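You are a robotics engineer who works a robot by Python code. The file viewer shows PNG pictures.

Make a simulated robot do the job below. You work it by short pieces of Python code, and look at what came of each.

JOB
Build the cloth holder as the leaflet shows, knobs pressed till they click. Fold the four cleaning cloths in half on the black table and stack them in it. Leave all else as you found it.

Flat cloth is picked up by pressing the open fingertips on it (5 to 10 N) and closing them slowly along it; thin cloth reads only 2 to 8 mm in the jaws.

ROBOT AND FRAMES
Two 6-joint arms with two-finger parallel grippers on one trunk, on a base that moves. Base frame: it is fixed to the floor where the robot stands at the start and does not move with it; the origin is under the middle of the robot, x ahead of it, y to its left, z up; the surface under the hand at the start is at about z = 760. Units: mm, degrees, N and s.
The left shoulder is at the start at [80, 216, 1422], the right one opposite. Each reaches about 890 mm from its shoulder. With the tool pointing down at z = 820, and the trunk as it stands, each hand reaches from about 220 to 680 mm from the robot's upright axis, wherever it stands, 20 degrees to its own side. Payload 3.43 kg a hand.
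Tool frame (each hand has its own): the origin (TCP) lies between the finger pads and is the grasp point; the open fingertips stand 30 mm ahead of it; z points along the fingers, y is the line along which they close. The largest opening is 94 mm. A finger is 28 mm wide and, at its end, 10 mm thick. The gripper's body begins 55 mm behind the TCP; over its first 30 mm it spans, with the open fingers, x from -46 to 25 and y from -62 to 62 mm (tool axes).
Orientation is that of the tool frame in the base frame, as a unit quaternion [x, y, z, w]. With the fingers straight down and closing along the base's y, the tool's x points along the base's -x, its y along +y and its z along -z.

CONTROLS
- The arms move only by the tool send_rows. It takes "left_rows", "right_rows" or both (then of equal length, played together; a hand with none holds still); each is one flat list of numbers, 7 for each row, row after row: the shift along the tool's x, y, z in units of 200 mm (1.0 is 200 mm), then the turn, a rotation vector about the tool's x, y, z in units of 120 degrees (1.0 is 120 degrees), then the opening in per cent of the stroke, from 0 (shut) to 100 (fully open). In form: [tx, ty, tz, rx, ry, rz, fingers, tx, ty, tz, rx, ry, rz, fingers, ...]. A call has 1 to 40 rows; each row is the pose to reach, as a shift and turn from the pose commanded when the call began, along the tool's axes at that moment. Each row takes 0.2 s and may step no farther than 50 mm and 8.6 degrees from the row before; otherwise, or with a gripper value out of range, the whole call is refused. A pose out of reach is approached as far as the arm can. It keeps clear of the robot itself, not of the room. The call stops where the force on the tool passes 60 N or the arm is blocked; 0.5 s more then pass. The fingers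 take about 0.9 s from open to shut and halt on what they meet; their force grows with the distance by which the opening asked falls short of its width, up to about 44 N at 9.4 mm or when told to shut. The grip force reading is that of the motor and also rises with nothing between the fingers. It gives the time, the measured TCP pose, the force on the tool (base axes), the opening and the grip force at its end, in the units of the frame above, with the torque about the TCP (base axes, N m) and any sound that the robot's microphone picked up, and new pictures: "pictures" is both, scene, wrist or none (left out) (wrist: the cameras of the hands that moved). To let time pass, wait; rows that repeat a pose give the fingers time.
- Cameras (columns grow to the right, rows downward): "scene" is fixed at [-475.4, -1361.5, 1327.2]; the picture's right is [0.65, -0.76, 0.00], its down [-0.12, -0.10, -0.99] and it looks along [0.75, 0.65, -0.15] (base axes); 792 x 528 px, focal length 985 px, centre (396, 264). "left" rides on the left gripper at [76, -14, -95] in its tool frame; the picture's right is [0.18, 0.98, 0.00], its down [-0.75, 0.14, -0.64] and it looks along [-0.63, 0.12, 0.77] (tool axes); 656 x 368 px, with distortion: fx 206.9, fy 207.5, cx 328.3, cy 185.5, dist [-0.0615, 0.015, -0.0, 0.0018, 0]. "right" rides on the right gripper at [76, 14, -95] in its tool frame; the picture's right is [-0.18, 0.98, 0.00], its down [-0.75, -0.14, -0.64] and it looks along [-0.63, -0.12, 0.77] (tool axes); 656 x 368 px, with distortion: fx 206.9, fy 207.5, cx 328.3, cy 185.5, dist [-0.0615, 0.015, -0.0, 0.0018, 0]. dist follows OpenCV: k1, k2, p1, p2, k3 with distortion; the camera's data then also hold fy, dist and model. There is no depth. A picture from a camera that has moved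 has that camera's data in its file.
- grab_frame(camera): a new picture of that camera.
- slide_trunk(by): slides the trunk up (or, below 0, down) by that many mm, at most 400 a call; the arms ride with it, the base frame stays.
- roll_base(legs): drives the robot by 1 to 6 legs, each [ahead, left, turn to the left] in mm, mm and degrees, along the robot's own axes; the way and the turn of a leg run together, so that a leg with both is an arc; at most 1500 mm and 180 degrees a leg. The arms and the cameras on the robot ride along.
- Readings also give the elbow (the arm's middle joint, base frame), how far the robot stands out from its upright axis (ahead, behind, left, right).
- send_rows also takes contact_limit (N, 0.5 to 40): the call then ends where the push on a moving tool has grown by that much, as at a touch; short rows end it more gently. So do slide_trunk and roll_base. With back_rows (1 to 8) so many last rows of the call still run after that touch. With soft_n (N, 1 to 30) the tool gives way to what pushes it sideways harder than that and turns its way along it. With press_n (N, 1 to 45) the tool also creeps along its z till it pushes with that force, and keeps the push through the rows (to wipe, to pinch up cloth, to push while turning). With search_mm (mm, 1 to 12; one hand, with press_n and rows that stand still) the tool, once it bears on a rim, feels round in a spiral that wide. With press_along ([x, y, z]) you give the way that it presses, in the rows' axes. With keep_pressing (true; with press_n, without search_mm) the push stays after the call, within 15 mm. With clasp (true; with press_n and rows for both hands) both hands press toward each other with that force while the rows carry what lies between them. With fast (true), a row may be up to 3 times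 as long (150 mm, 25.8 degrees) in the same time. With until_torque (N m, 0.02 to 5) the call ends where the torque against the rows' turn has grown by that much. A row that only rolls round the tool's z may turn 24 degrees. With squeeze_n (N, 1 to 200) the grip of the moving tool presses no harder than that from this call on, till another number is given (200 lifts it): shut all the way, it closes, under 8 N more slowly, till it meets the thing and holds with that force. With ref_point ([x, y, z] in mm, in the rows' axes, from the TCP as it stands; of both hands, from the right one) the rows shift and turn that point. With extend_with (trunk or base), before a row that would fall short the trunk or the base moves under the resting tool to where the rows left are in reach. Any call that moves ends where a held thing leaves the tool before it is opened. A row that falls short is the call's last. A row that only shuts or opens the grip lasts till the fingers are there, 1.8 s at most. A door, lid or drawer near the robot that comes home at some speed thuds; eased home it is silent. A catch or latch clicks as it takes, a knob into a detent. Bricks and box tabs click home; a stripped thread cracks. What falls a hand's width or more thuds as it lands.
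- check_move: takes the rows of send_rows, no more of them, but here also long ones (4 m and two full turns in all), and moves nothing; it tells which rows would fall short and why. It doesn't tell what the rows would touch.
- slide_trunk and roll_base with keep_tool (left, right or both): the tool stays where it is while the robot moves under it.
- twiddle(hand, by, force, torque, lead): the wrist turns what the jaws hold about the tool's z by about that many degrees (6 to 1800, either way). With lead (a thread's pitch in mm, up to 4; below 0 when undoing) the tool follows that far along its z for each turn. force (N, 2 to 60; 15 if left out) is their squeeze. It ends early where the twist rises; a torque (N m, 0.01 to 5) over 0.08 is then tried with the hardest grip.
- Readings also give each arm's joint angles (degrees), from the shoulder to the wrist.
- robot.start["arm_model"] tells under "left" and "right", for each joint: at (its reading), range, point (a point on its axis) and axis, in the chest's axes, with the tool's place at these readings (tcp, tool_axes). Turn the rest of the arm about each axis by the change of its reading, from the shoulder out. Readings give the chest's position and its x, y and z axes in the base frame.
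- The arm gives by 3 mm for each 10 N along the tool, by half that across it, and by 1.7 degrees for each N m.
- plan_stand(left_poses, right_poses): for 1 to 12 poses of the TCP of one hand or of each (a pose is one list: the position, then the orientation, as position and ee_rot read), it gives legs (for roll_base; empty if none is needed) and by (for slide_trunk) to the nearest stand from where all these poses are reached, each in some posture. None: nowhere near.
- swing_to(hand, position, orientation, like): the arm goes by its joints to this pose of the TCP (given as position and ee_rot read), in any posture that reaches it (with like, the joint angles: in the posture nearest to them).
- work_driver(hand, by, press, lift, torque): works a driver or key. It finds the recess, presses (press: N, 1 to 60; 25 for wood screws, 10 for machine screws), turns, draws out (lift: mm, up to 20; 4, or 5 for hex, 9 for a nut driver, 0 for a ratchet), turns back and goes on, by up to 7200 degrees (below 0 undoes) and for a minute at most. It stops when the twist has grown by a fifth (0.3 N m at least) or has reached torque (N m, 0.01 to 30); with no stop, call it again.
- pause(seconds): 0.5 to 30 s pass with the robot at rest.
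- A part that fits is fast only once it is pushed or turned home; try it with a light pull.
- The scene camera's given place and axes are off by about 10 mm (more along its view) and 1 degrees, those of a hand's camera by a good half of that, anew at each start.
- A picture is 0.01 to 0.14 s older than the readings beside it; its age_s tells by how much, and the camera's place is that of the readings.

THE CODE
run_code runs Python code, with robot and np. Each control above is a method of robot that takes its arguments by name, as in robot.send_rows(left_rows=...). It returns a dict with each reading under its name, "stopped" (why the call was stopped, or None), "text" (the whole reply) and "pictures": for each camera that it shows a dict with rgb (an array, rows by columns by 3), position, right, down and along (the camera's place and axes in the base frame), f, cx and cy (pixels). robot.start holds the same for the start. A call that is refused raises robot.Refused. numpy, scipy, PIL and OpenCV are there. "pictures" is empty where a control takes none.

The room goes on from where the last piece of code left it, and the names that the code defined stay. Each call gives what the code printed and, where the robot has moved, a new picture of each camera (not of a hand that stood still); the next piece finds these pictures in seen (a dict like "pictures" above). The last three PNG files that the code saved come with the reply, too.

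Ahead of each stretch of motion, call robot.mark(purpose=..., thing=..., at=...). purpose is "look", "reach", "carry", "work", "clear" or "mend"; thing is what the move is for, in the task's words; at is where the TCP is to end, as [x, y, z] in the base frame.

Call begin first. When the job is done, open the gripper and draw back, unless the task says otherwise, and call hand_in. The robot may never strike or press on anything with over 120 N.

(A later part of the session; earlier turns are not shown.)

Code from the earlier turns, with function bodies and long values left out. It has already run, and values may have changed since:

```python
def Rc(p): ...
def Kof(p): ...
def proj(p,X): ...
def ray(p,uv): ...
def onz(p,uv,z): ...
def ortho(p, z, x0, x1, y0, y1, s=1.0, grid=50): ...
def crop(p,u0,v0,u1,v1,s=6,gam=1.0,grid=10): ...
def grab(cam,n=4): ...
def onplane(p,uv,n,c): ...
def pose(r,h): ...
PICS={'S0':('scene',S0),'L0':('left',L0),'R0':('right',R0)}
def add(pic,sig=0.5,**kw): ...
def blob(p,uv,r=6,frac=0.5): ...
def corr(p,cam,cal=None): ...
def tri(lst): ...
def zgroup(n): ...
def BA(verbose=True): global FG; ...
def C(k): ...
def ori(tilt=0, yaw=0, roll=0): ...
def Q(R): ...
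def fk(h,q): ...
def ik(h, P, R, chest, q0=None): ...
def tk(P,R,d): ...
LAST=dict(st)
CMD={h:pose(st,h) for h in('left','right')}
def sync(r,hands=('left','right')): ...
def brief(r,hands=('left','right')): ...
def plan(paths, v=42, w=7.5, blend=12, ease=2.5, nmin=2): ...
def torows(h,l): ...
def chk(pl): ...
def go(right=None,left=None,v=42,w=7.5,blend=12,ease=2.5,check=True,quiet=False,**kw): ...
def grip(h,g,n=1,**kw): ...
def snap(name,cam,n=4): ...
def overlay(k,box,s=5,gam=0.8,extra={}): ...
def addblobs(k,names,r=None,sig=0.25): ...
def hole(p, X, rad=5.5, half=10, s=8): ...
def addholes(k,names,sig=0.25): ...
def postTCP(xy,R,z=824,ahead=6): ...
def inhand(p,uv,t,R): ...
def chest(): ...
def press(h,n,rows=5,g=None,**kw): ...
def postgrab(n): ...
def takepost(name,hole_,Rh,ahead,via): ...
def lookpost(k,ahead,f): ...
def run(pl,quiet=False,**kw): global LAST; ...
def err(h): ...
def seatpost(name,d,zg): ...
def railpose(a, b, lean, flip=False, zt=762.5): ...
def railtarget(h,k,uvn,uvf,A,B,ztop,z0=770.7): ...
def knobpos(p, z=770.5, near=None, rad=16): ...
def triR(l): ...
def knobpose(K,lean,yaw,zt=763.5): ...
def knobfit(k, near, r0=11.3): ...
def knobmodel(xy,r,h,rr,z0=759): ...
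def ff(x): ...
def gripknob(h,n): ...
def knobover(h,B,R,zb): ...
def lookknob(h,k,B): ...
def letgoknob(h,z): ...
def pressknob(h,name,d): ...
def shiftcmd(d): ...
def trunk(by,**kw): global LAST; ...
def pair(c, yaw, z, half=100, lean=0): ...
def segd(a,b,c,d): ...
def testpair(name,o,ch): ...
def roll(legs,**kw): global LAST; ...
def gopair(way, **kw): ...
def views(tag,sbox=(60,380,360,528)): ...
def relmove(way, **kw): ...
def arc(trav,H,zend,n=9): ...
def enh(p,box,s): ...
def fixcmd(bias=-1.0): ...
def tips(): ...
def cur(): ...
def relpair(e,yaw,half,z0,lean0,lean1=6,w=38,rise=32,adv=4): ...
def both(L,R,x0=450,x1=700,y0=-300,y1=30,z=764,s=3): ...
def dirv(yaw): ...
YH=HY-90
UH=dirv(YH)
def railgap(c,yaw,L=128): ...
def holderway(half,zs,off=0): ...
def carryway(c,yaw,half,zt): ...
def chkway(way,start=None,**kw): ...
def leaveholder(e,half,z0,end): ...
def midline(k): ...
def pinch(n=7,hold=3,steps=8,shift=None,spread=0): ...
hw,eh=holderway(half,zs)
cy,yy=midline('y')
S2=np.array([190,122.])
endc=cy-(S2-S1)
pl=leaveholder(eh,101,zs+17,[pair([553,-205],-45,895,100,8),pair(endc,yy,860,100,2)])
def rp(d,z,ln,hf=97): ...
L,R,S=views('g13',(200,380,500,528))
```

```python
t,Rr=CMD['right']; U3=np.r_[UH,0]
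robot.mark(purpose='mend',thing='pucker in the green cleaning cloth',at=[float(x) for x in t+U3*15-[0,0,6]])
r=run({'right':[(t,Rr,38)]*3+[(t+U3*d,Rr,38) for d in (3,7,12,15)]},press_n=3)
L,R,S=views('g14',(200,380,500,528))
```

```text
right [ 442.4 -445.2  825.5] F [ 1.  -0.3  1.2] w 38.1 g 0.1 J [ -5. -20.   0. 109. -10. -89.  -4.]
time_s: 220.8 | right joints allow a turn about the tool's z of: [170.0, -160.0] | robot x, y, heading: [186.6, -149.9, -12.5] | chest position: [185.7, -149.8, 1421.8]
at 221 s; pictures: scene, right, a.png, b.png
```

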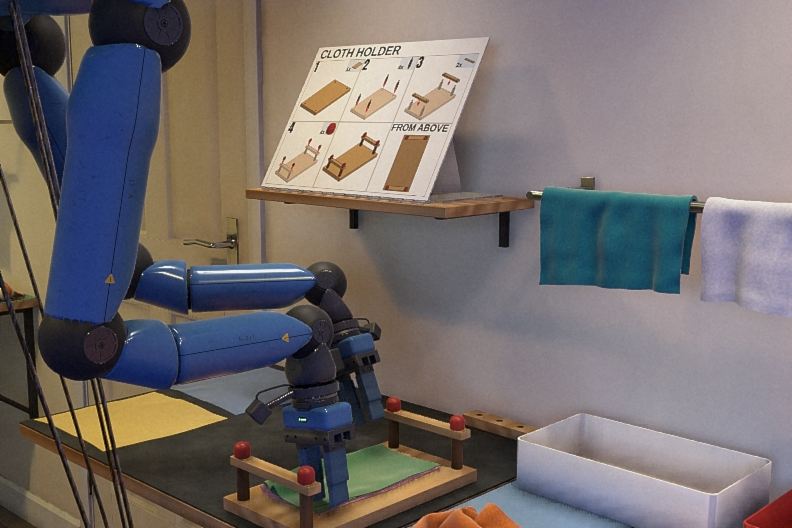

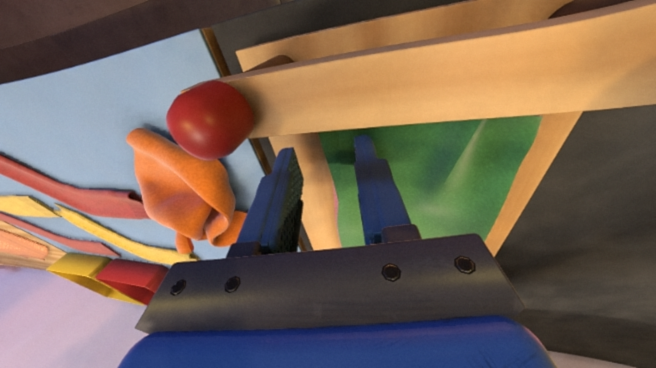

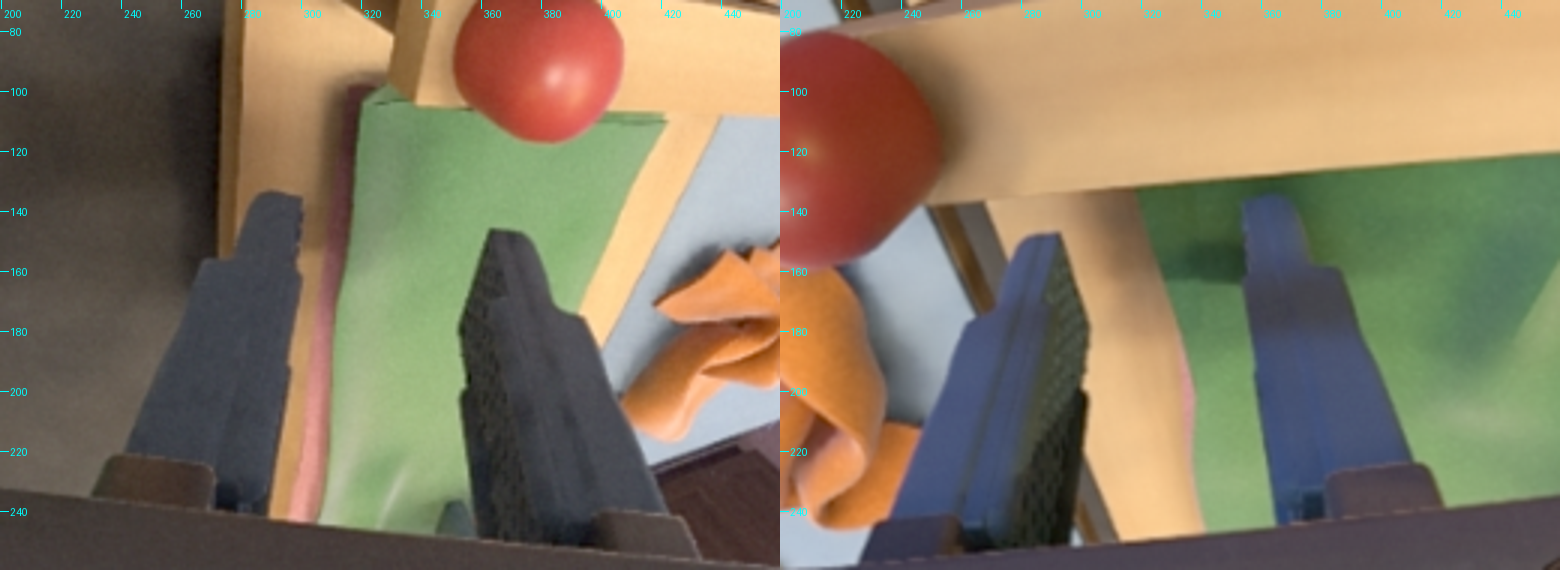

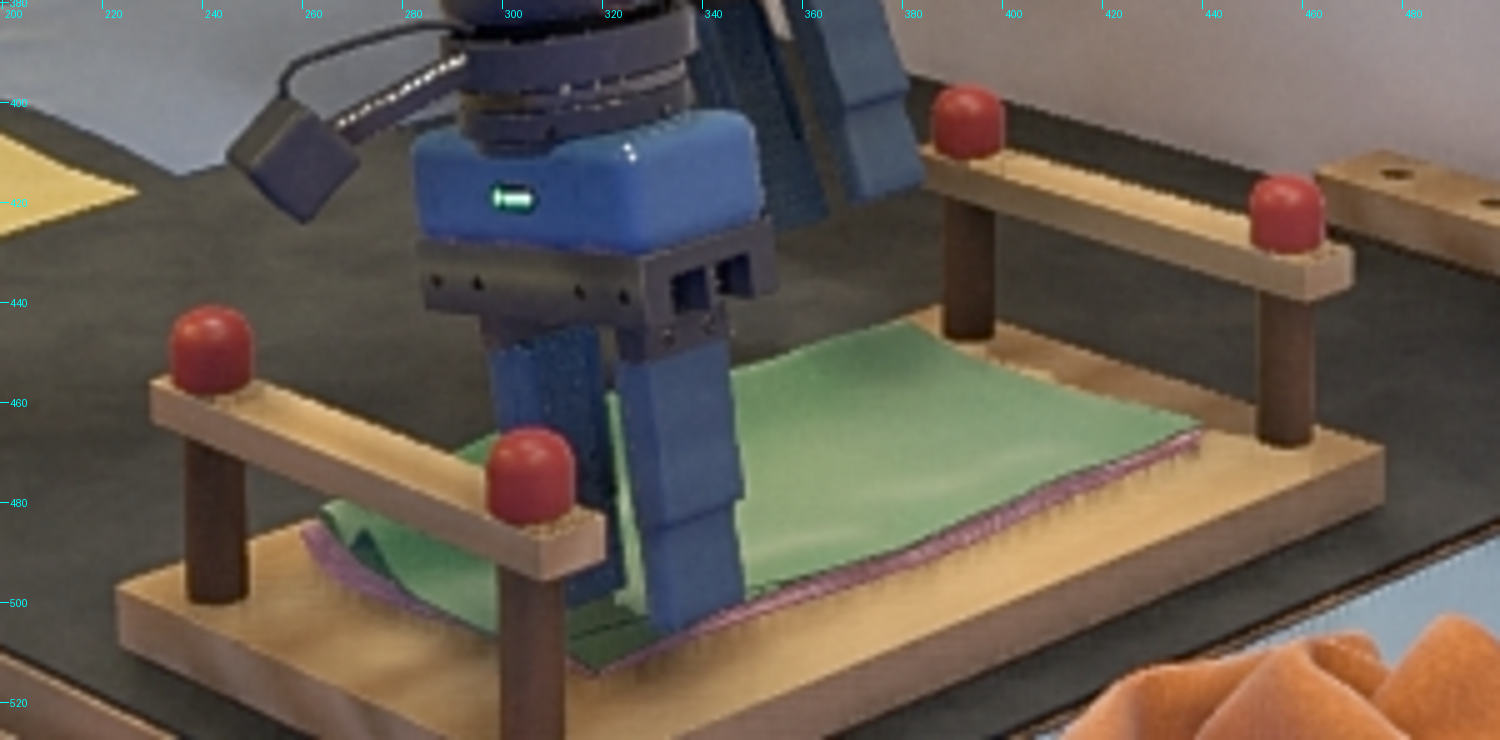

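```python
t,Rr=CMD['right']; t2=t-U3*3-[0,0,4.5]
robot.mark(purpose='mend',thing='pucker in the green cleaning cloth',at=[float(x) for x in t2])
r=run({'right':[((t+t2)/2,Rr,38),(t2,Rr,38)]})
err('right')
L,R,S=views('g15',(200,380,500,528))
```

```text
right [ 442.8 -442.7  821.8] F [-0.9 -0.8  3.4] w 38.1 g 0.0 J [ -5. -20.   0. 108. -10. -88.  -3.]
time_s: 221.5 | right joints allow a turn about the tool's z of: [170.0, -160.0] | robot x, y, heading: [186.6, -149.9, -12.5] | chest position: [185.6, -149.8, 1421.8]
right off by [ 0.2 -0.5  0.8] [-0.44, 0.26, -0.21]
at 221 s; pictures: scene, right, a.png, b.png
```

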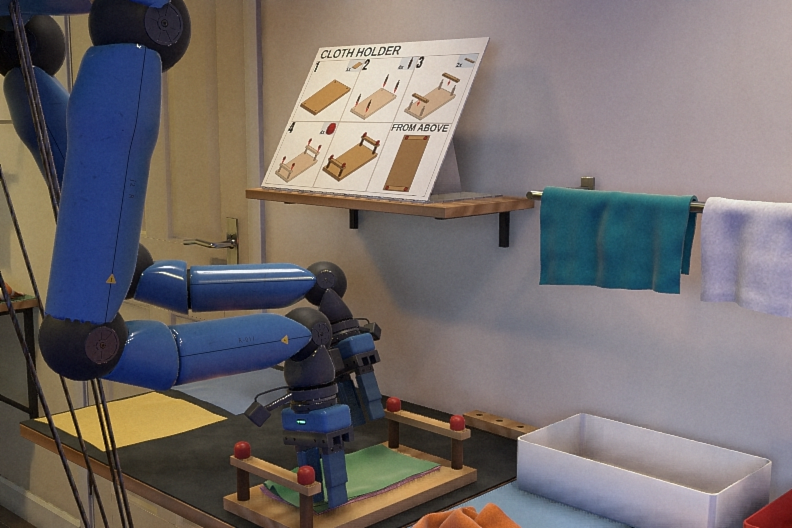

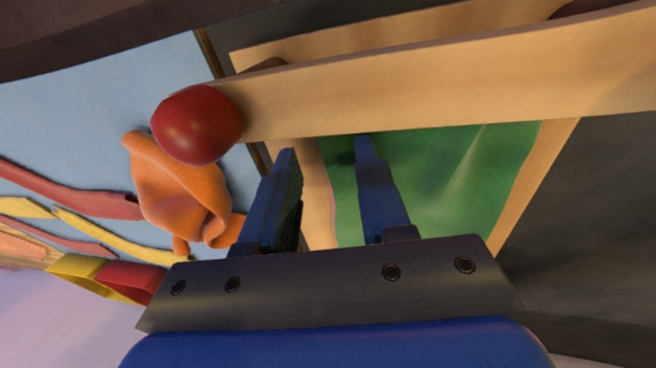

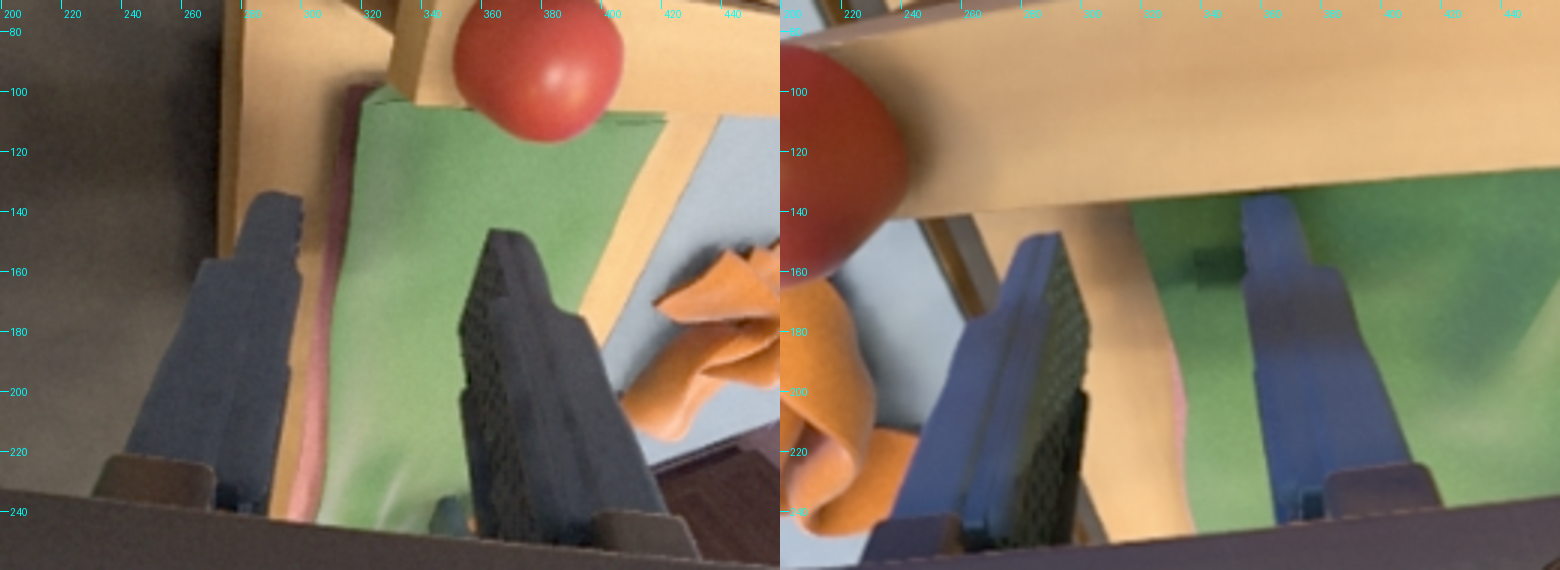

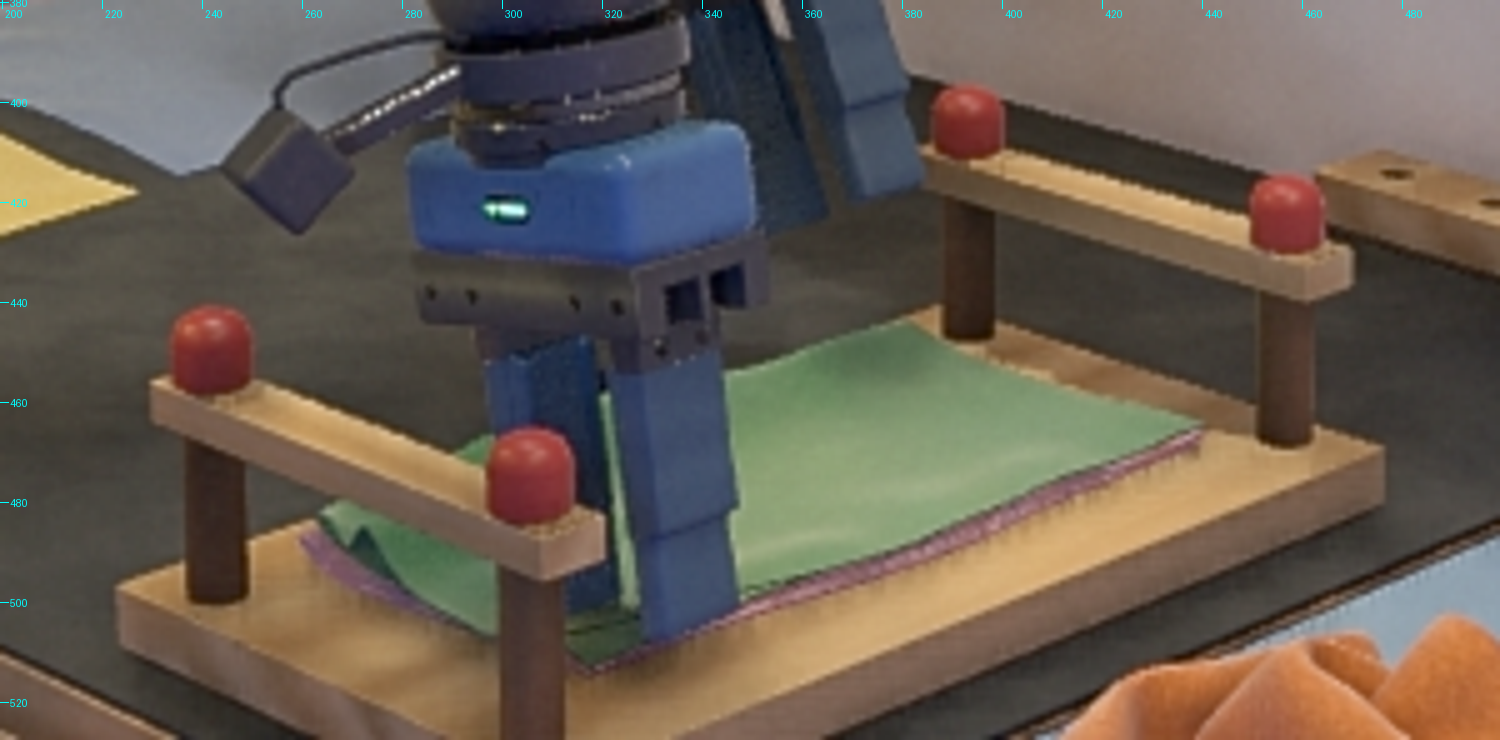

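```python
t,Rr=CMD['right']
robot.mark(purpose='mend',thing='pucker in the green cleaning cloth',at=[float(x) for x in t+U3*13])
r=run({'right':[(t+U3*d,Rr,38) for d in (3,7,11,13)]})
err('right')
L,R,S=views('g16',(200,380,500,528))
```

```text
right [ 441.7 -454.9  821.6] F [1.1 0.  2.2] w 38.1 g 0.1 J [ -2. -19.   0. 108. -10. -88.  -6.]
time_s: 222.7 | right joints allow a turn about the tool's z of: [170.0, -160.0] | robot x, y, heading: [186.6, -149.9, -12.5] | chest position: [185.6, -149.5, 1421.8]
right off by [-0.1  0.3  0.6] [-0.09, 0.26, -0.09]
at 223 s; pictures: scene, right, a.png, b.png
```

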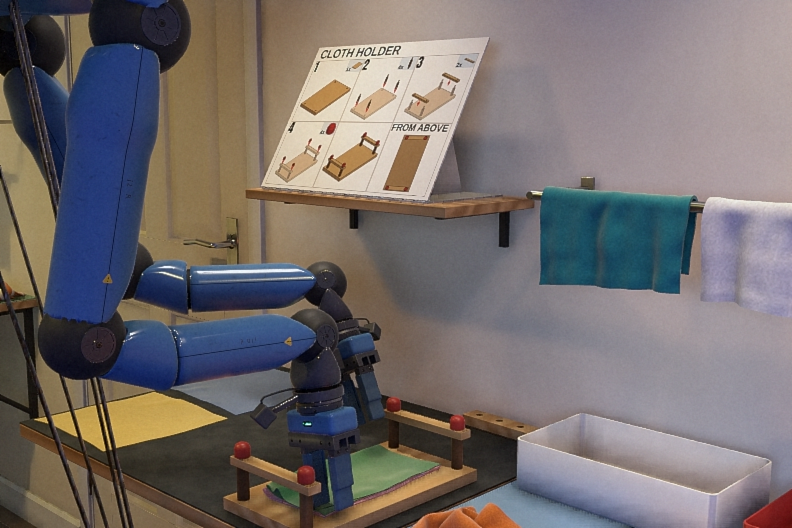

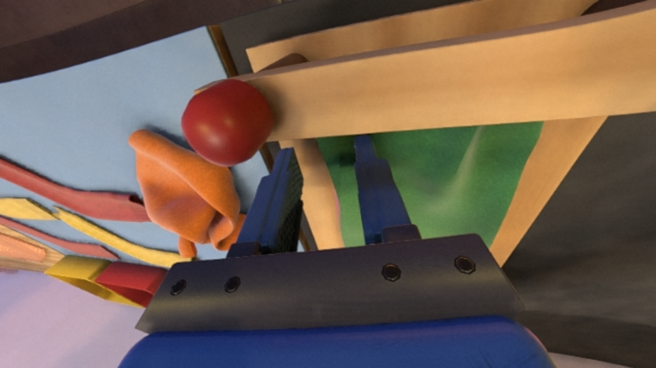

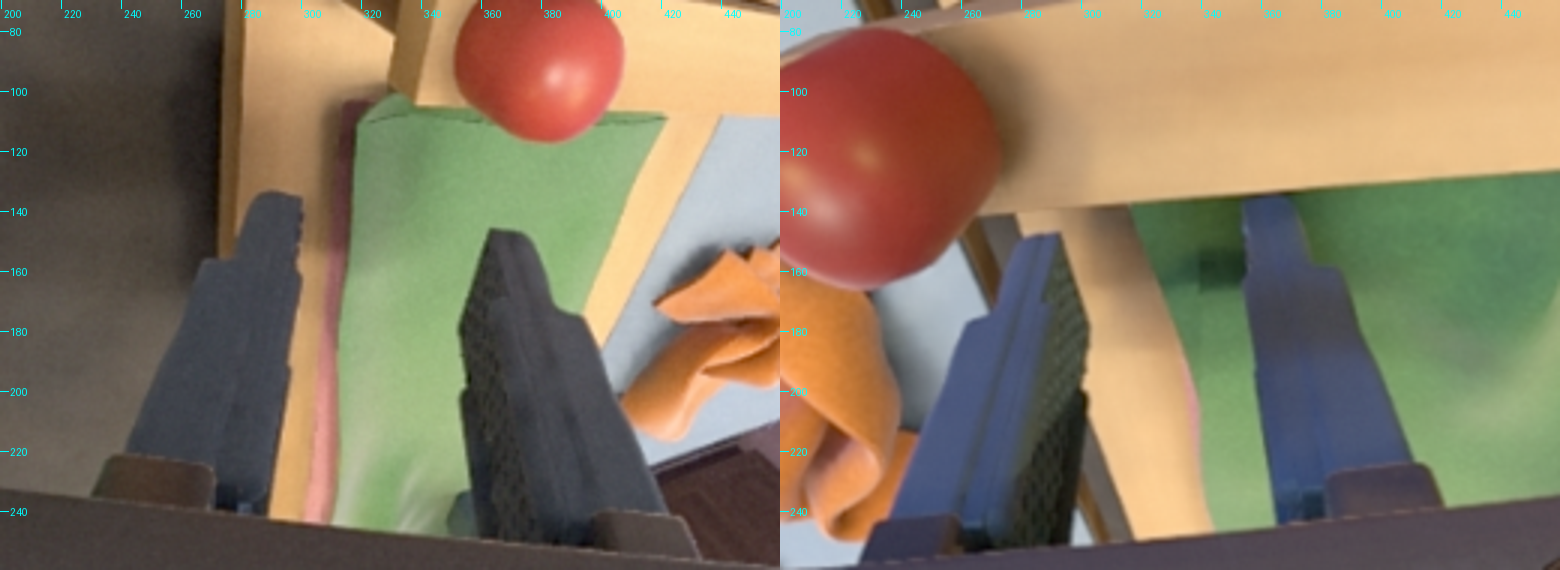

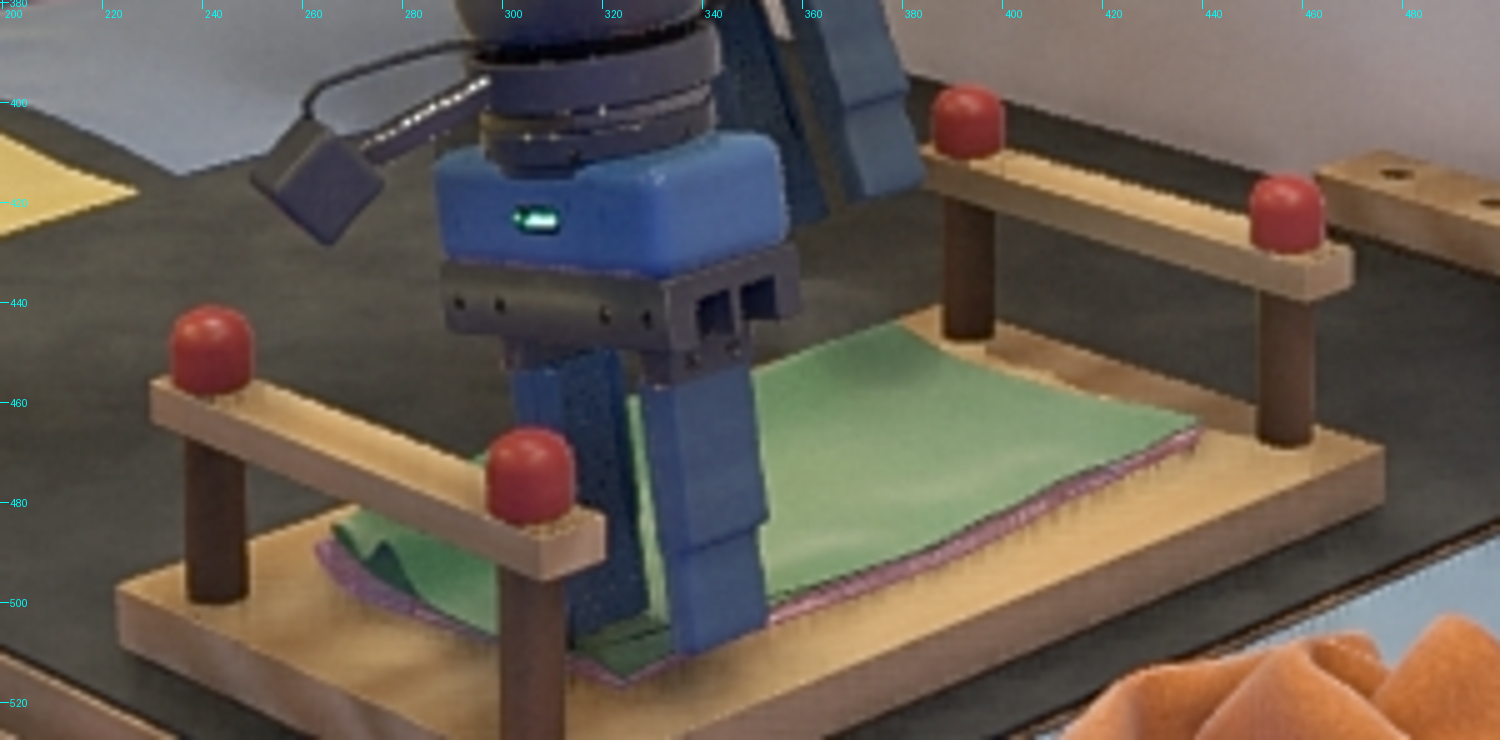

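```python
S0=C('Sg13'); R0=C('Rg13')
d=ray(S0,(272,485.5))[0]; p=S0['position']
for x in (418,422,426): print(p+d*(x-p[0])/d[0])
for z in (798,803,808):
    print(z,[onz(R0,q,z)[0].round(1) for q in ((453,119),(436,150),(421,185))])
print(eh,UH,tips(), tips()['right']-CMD['right'][1][:,1]*24, tips()['right']+CMD['right'][1][:,1]*24)
```

```text
[ 418.  -365.7  802.4]
[ 422.  -361.2  800. ]
[ 426.  -356.8  797.6]
798 [array([ 426.2, -360.2,  798. ]), array([ 444.5, -367.3,  798. ]), array([ 471.4, -374.8,  798. ])]
803 [array([ 423.8, -361.7,  803. ]), array([ 441.3, -368.5,  803. ]), array([ 466.9, -375.7,  803. ])]
808 [array([ 421.3, -363.1,  808. ]), array([ 438.1, -369.7,  808. ]), array([ 462.5, -376.5,  808. ])]
[ 545.6 -356.9] [-0.1 -1. ] {'left': array([ 647.9, -339.1,  835. ]), 'right': array([ 441.5, -460.4,  791.5])} [ 440.  -484.   795.6] [ 442.9 -436.8  787.3]
at 223 s; pictures: none, as the robot has not moved
```

```python
t,Rr=CMD['right']
robot.mark(purpose='mend',thing='pucker in the green cleaning cloth',at=[float(x) for x in t-U3*67+[0,0,1]])
seq=[(-4,0),(-9,0),(-12,0.5),(-13,8),(-22,20),(-45,25),(-63,22),(-67,14),(-67,7),(-66,2.5),(-65,1)]
pl2={'right':[(t+U3*d+[0,0,z],Rr,38) for d,z in seq]}
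print(chk(pl2)[:200])
r=run(pl2)
err('right')
L,R,S=views('g17',(200,380,500,528))
```

```text
every row is in reach
right [ 445.8 -390.   822.1] F [1.8 1.3 2.7] w 38.1 g 0.2 J [-18. -19.   0. 108. -10. -91.  10.]
time_s: 225.1 | right joints allow a turn about the tool's z of: [160.0, -180.0] | robot x, y, heading: [186.6, -149.9, -12.5] | chest position: [185.8, -149.7, 1421.8]
right off by [0.  0.3 0.1] [-0.2, 0.27, -0.09]
at 225 s; pictures: scene, right, a.png, b.png
```

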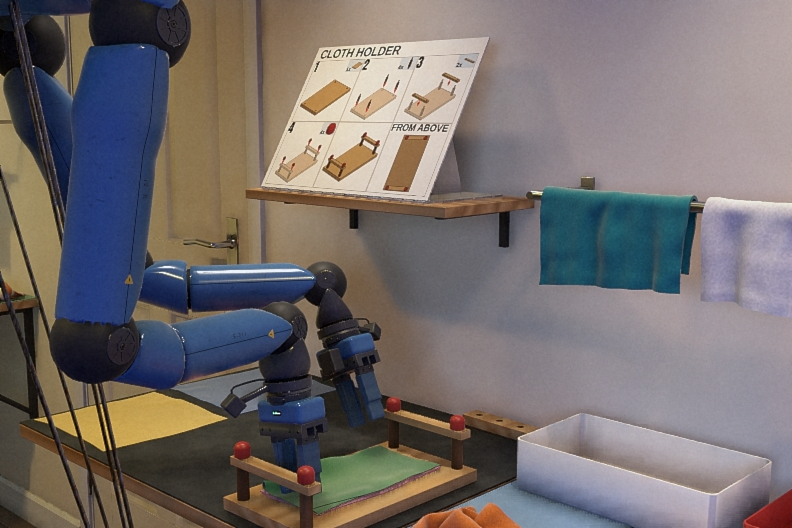

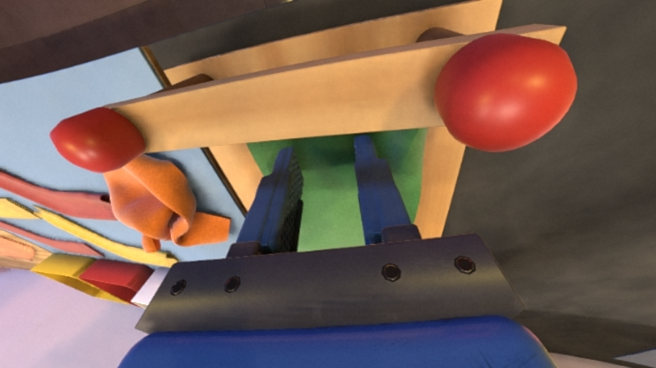

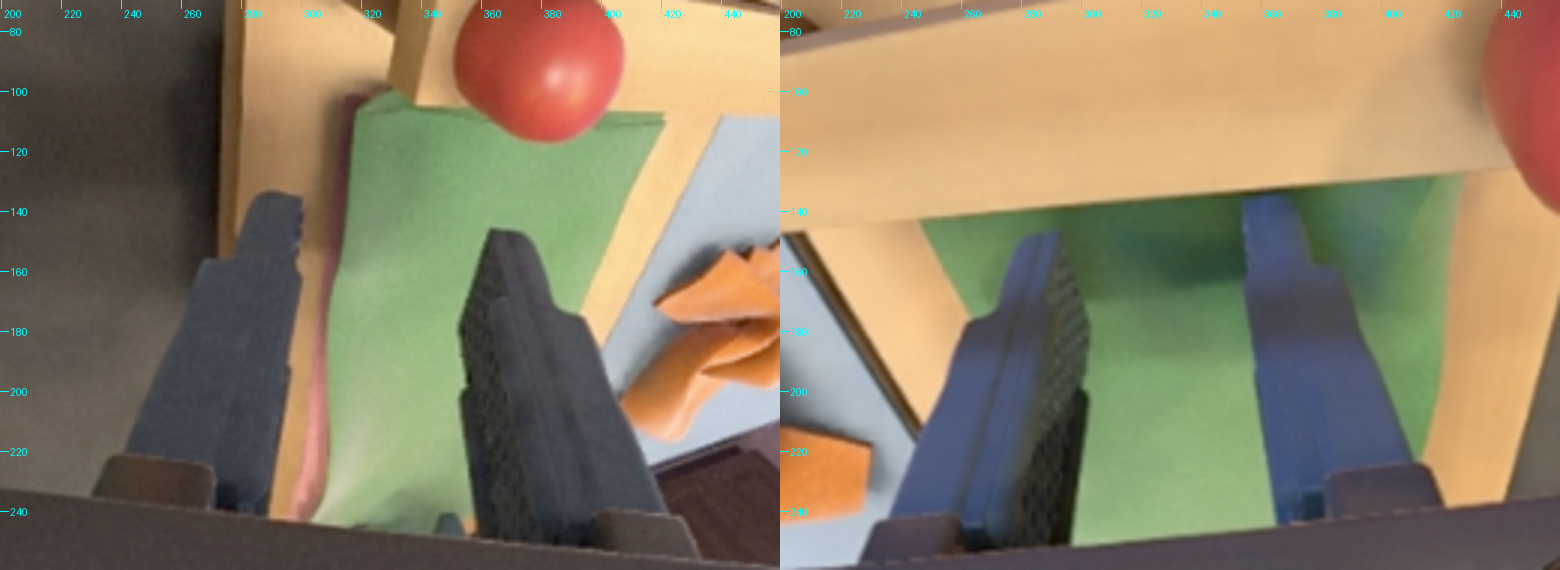

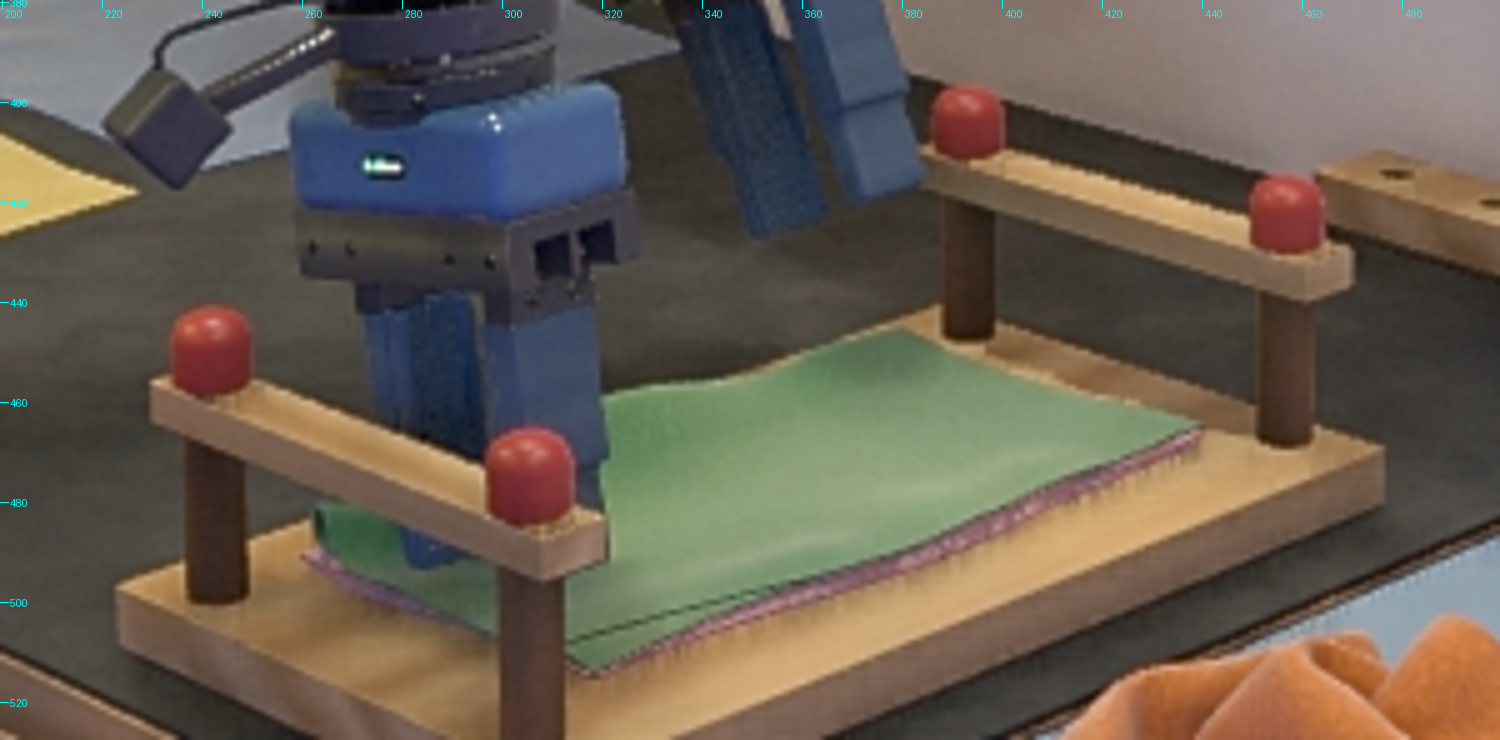

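```python
w1={'left':pair(eh-UH*28,YH,842,101,24)['left'],'right':pair(eh+UH*38,YH,828,99,10)['right']}
way=[(w1,38),(pair(eh-UH*60,YH+6,880,101,12),38),(pair([553,-205],-45,895,100,8),40),(pair(endc,yy,860,100,2),40)]
robot.mark(purpose='reach',thing='yellow cleaning cloth',at=[float(x) for x in way[-1][0]['right'][0]])
gopair(way,v=40,ease=2.5)
fixcmd()
L,R,S=views('y0',(200,380,500,528))
```

```text
left [541.6 -14.7 888.8] F [ 0.4 -0.5 -0.3] w 38.5 g 0.0 J [  -2.  -20.    0.  121.   -0. -100.  -79.]
right [ 531.2 -214.4  889.1] F [-0.2 -1.2 -0.7] w 41.3 g 0.1 J [ -40.   -1.    0.  104.   -1. -101.  -59.]
time_s: 229.2 | left joints allow a turn about the tool's z of: [90.0, -250.0] | right joints allow a turn about the tool's z of: [230.0, -110.0] | robot x, y, heading: [186.6, -149.9, -12.5] | chest position: [185.7, -149.8, 1421.8]
at 229 s; pictures: scene, right, left, a.png, b.png
```

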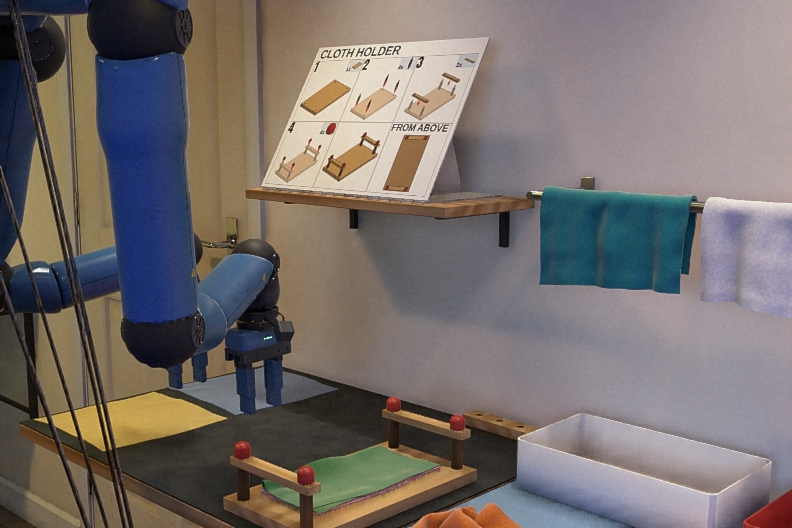

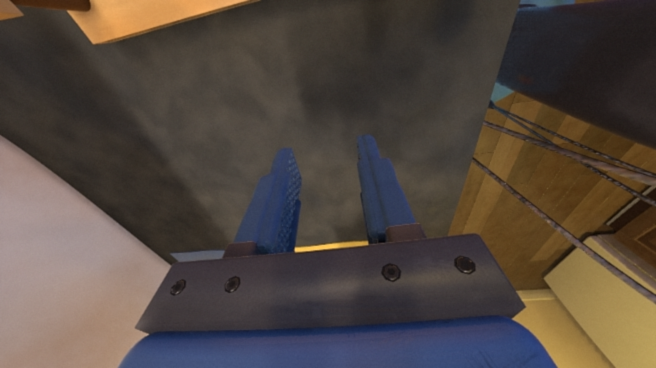

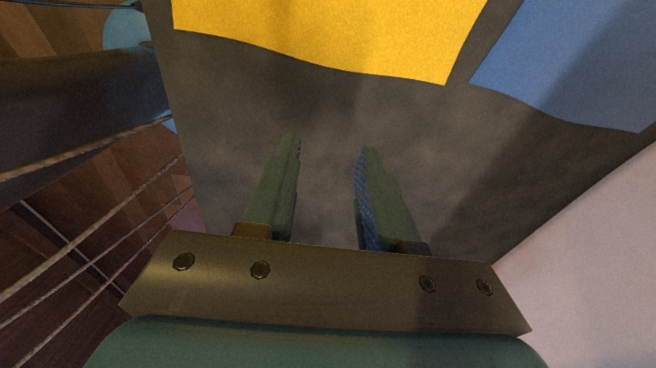

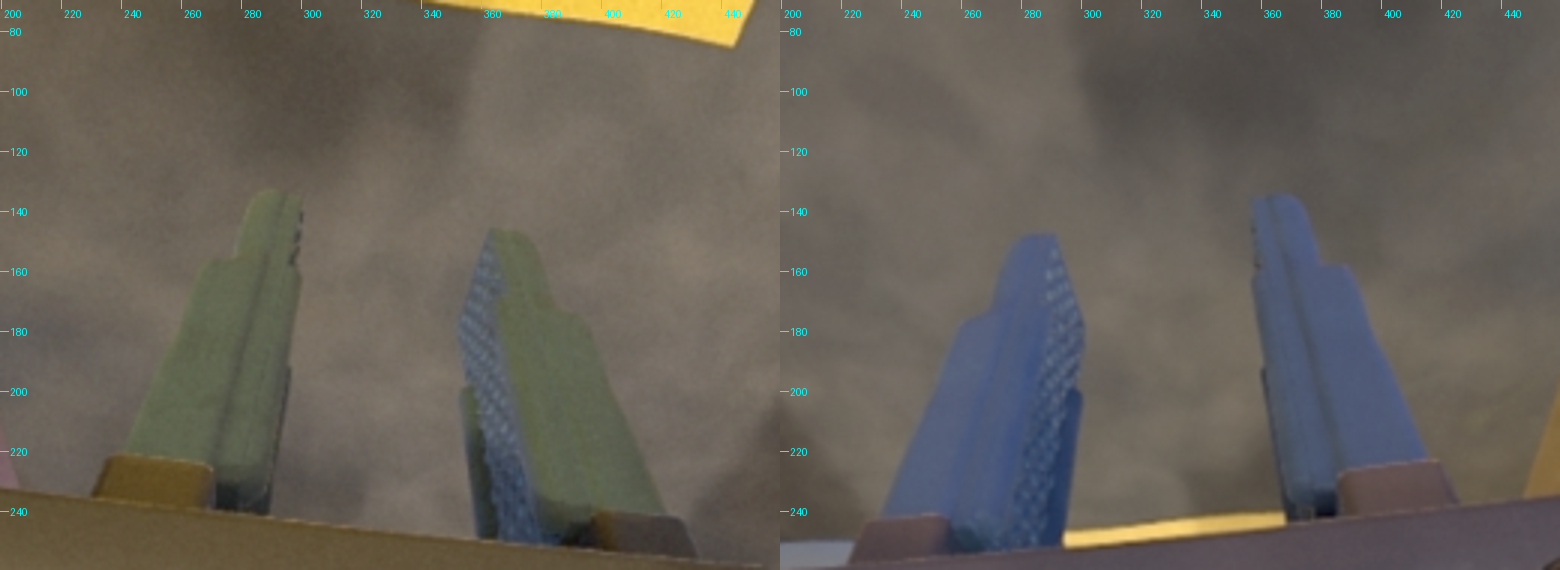

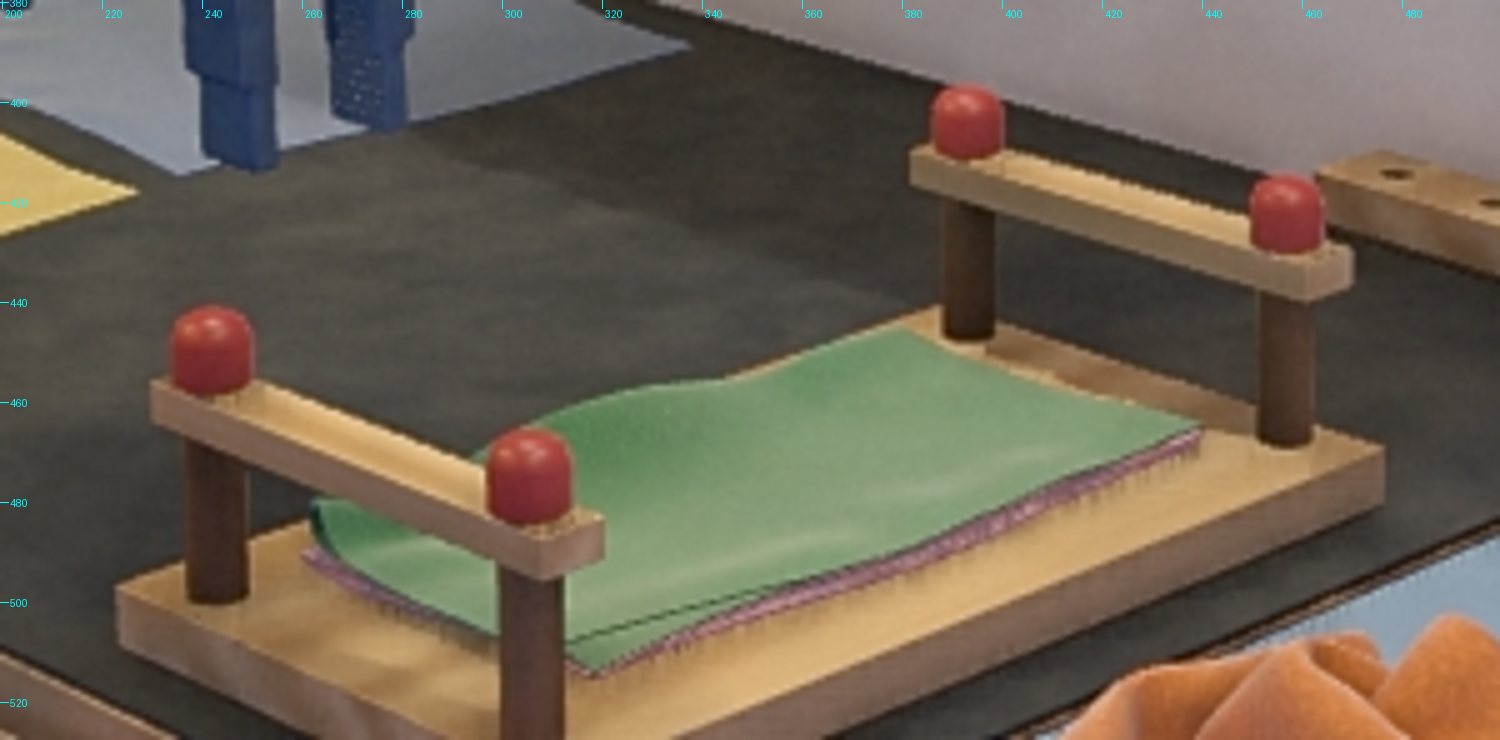

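```python
crop(S,0,380,260,528,5,0.55,20).save('b.png')
crop(L,0,0,260,260,4,0.55,20).save('a.png')
print(list(PICS))
print(LAST['stands out'])
```

```text
['S0', 'L0', 'R0', 'L1', 'R1', 'S1', 'R2', 'L2', 'R3', 'R4', 'R5', 'R6', 'R7', 'S2', 'R8', 'R9', 'R10', 'R11', 'R12', 'R13', 'R14', 'R15', 'R16', 'R17', 'S3', 'S4', 'L3', 'R18', 'L4', 'L5', 'S5', 'S6', 'L6', 'R19', 'R20', 'Sx', 'Rx', 'L7', 'Lx', 'R21', 'R22', 'R23', 'L8', 'R24', 'L9', 'S7', 'La', 'Ra', 'Sa', 'Lb', 'Rb', 'Sb', 'Lc', 'Rc', 'Sc', 'Ld', 'Rd', 'Sd', 'Le', 'Re', 'Se', 'Lf', 'Rf', 'Sf', 'Lg', 'Rg', 'Sg', 'Lh', 'Rh', 'Sh', 'Li', 'Ri', 'Si', 'Lj', 'Rj', 'Sj', 'Lk', 'Rk', 'Sk', 'Ll', 'Rl', 'Sl', 'Lm', 'Rm', 'Sm', 'Ln', 'Rn', 'Sn', 'Lg5', 'Rg5', 'Sg5', 'Lg6', 'Rg6', 'Sg6', 'Lg7', 'Rg7', 'Sg7', 'Lg8', 'Rg8', 'Sg8', 'Lg9', 'Rg9', 'Sg9', 'Lg10', 'Rg10', 'Sg10', 'Lg11', 'Rg11', 'Sg11', 'Lg12', 'Rg12', 'Sg12', 'Lg13', 'Rg13', 'Sg13', 'Lg14', 'Rg14', 'Sg14', 'Lg15', 'Rg15', 'Sg15', 'Lg16', 'Rg16', 'Sg16', 'Lg17', 'Rg17', 'Sg17', 'Ly0', 'Ry0', 'Sy0']
[400.0, 380.0, 350.0, 340.0]
at 229 s; pictures: b.png, a.png
```

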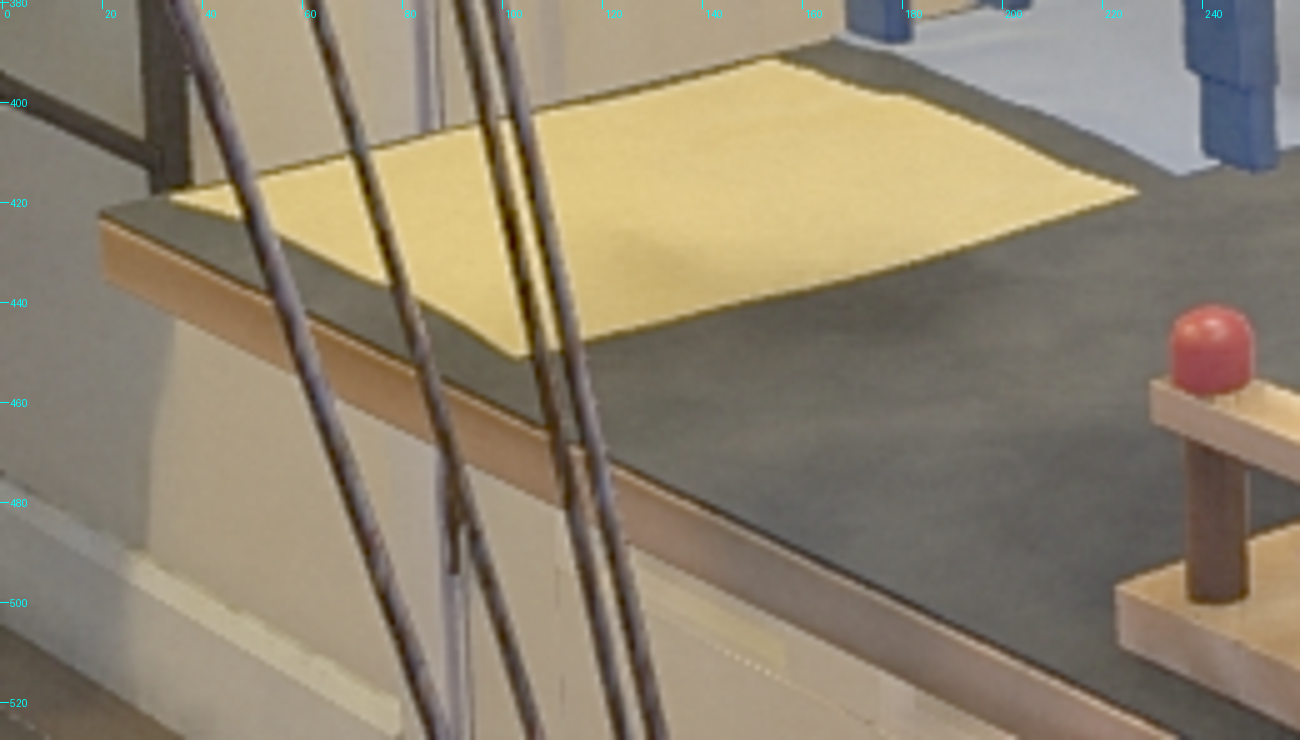

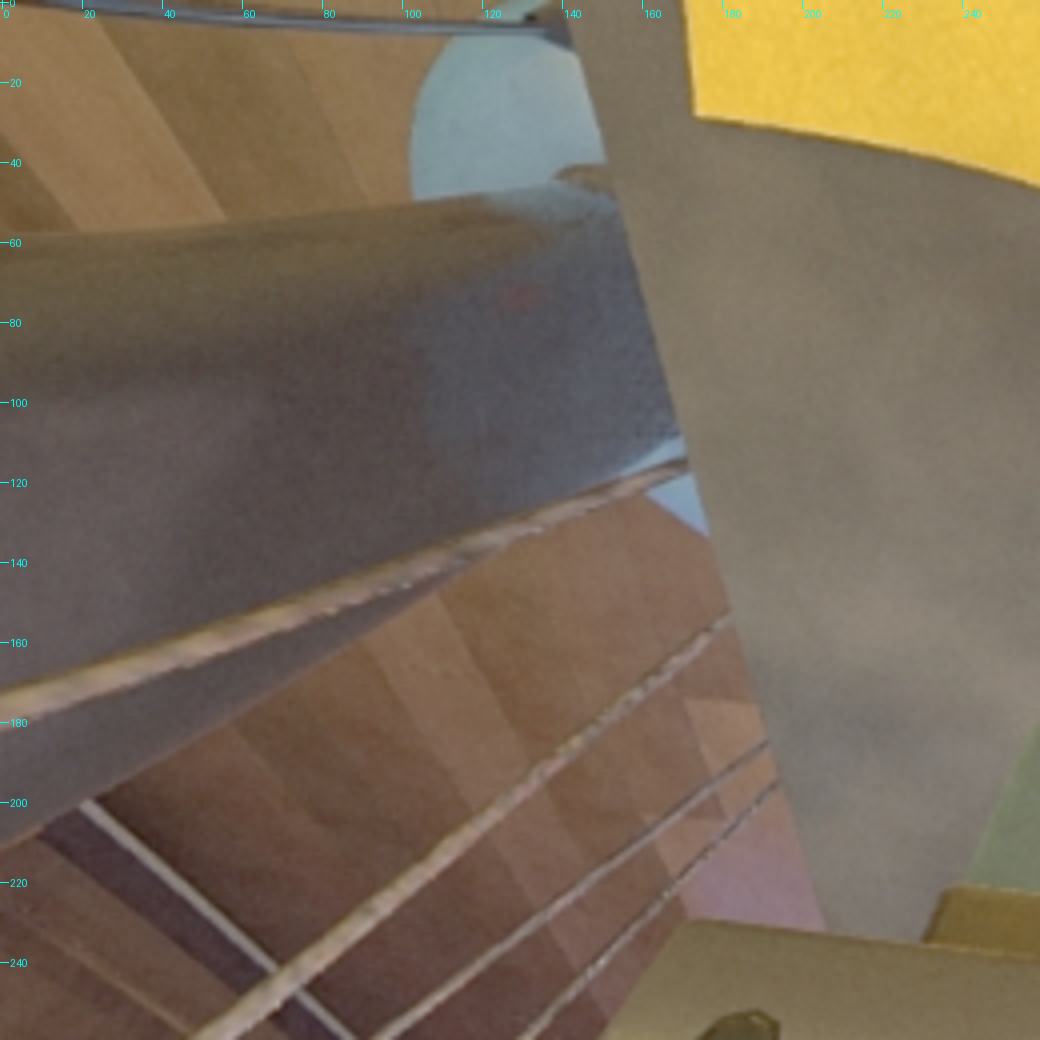

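```python
def rollto(T):
    b=np.array(LAST['robot x, y, heading']); d=np.array(T[:2])-b[:2]; a=dirv(b[2]); l=dirv(b[2]+90)
    return roll([[float(d@a),float(d@l),float(T[2]-b[2]) if len(T)>2 else 0.0]])
robot.mark(purpose='reach',thing='yellow cleaning cloth',at=[float(x) for x in pair(cy,yy,860,100,2)['right'][0]])
r=rollto(S2)
L,R,S=views('y1',(0,340,300,488))
both(L,R,380,720,-10,320,761.5,2.5)
```

```text
left [546.4 264.2 889.1] F [-0.4  0.8  0.7] w 38.5 g 0.0 J [  -2.  -20.    0.  121.   -0. -100.  -79.]
right [535.5  64.6 889.3] F [-0.1  0.7  1.2] w 41.3 g 0.1 J [ -40.   -1.    0.  104.   -1. -101.  -59.]
time_s: 232.0 | robot x, y, heading: [193.2, 129.2, -12.3] | chest position: [190.0, 130.3, 1421.8]
left off by [ 0.3 -0.7 -0.7] [0.07, 0.21, -0.1]
right off by [ 0.1 -0.6 -0.8] [-0.1, 0.06, 0.06]
at 232 s; pictures: scene, right, left, a.png, b.png, c.png
```

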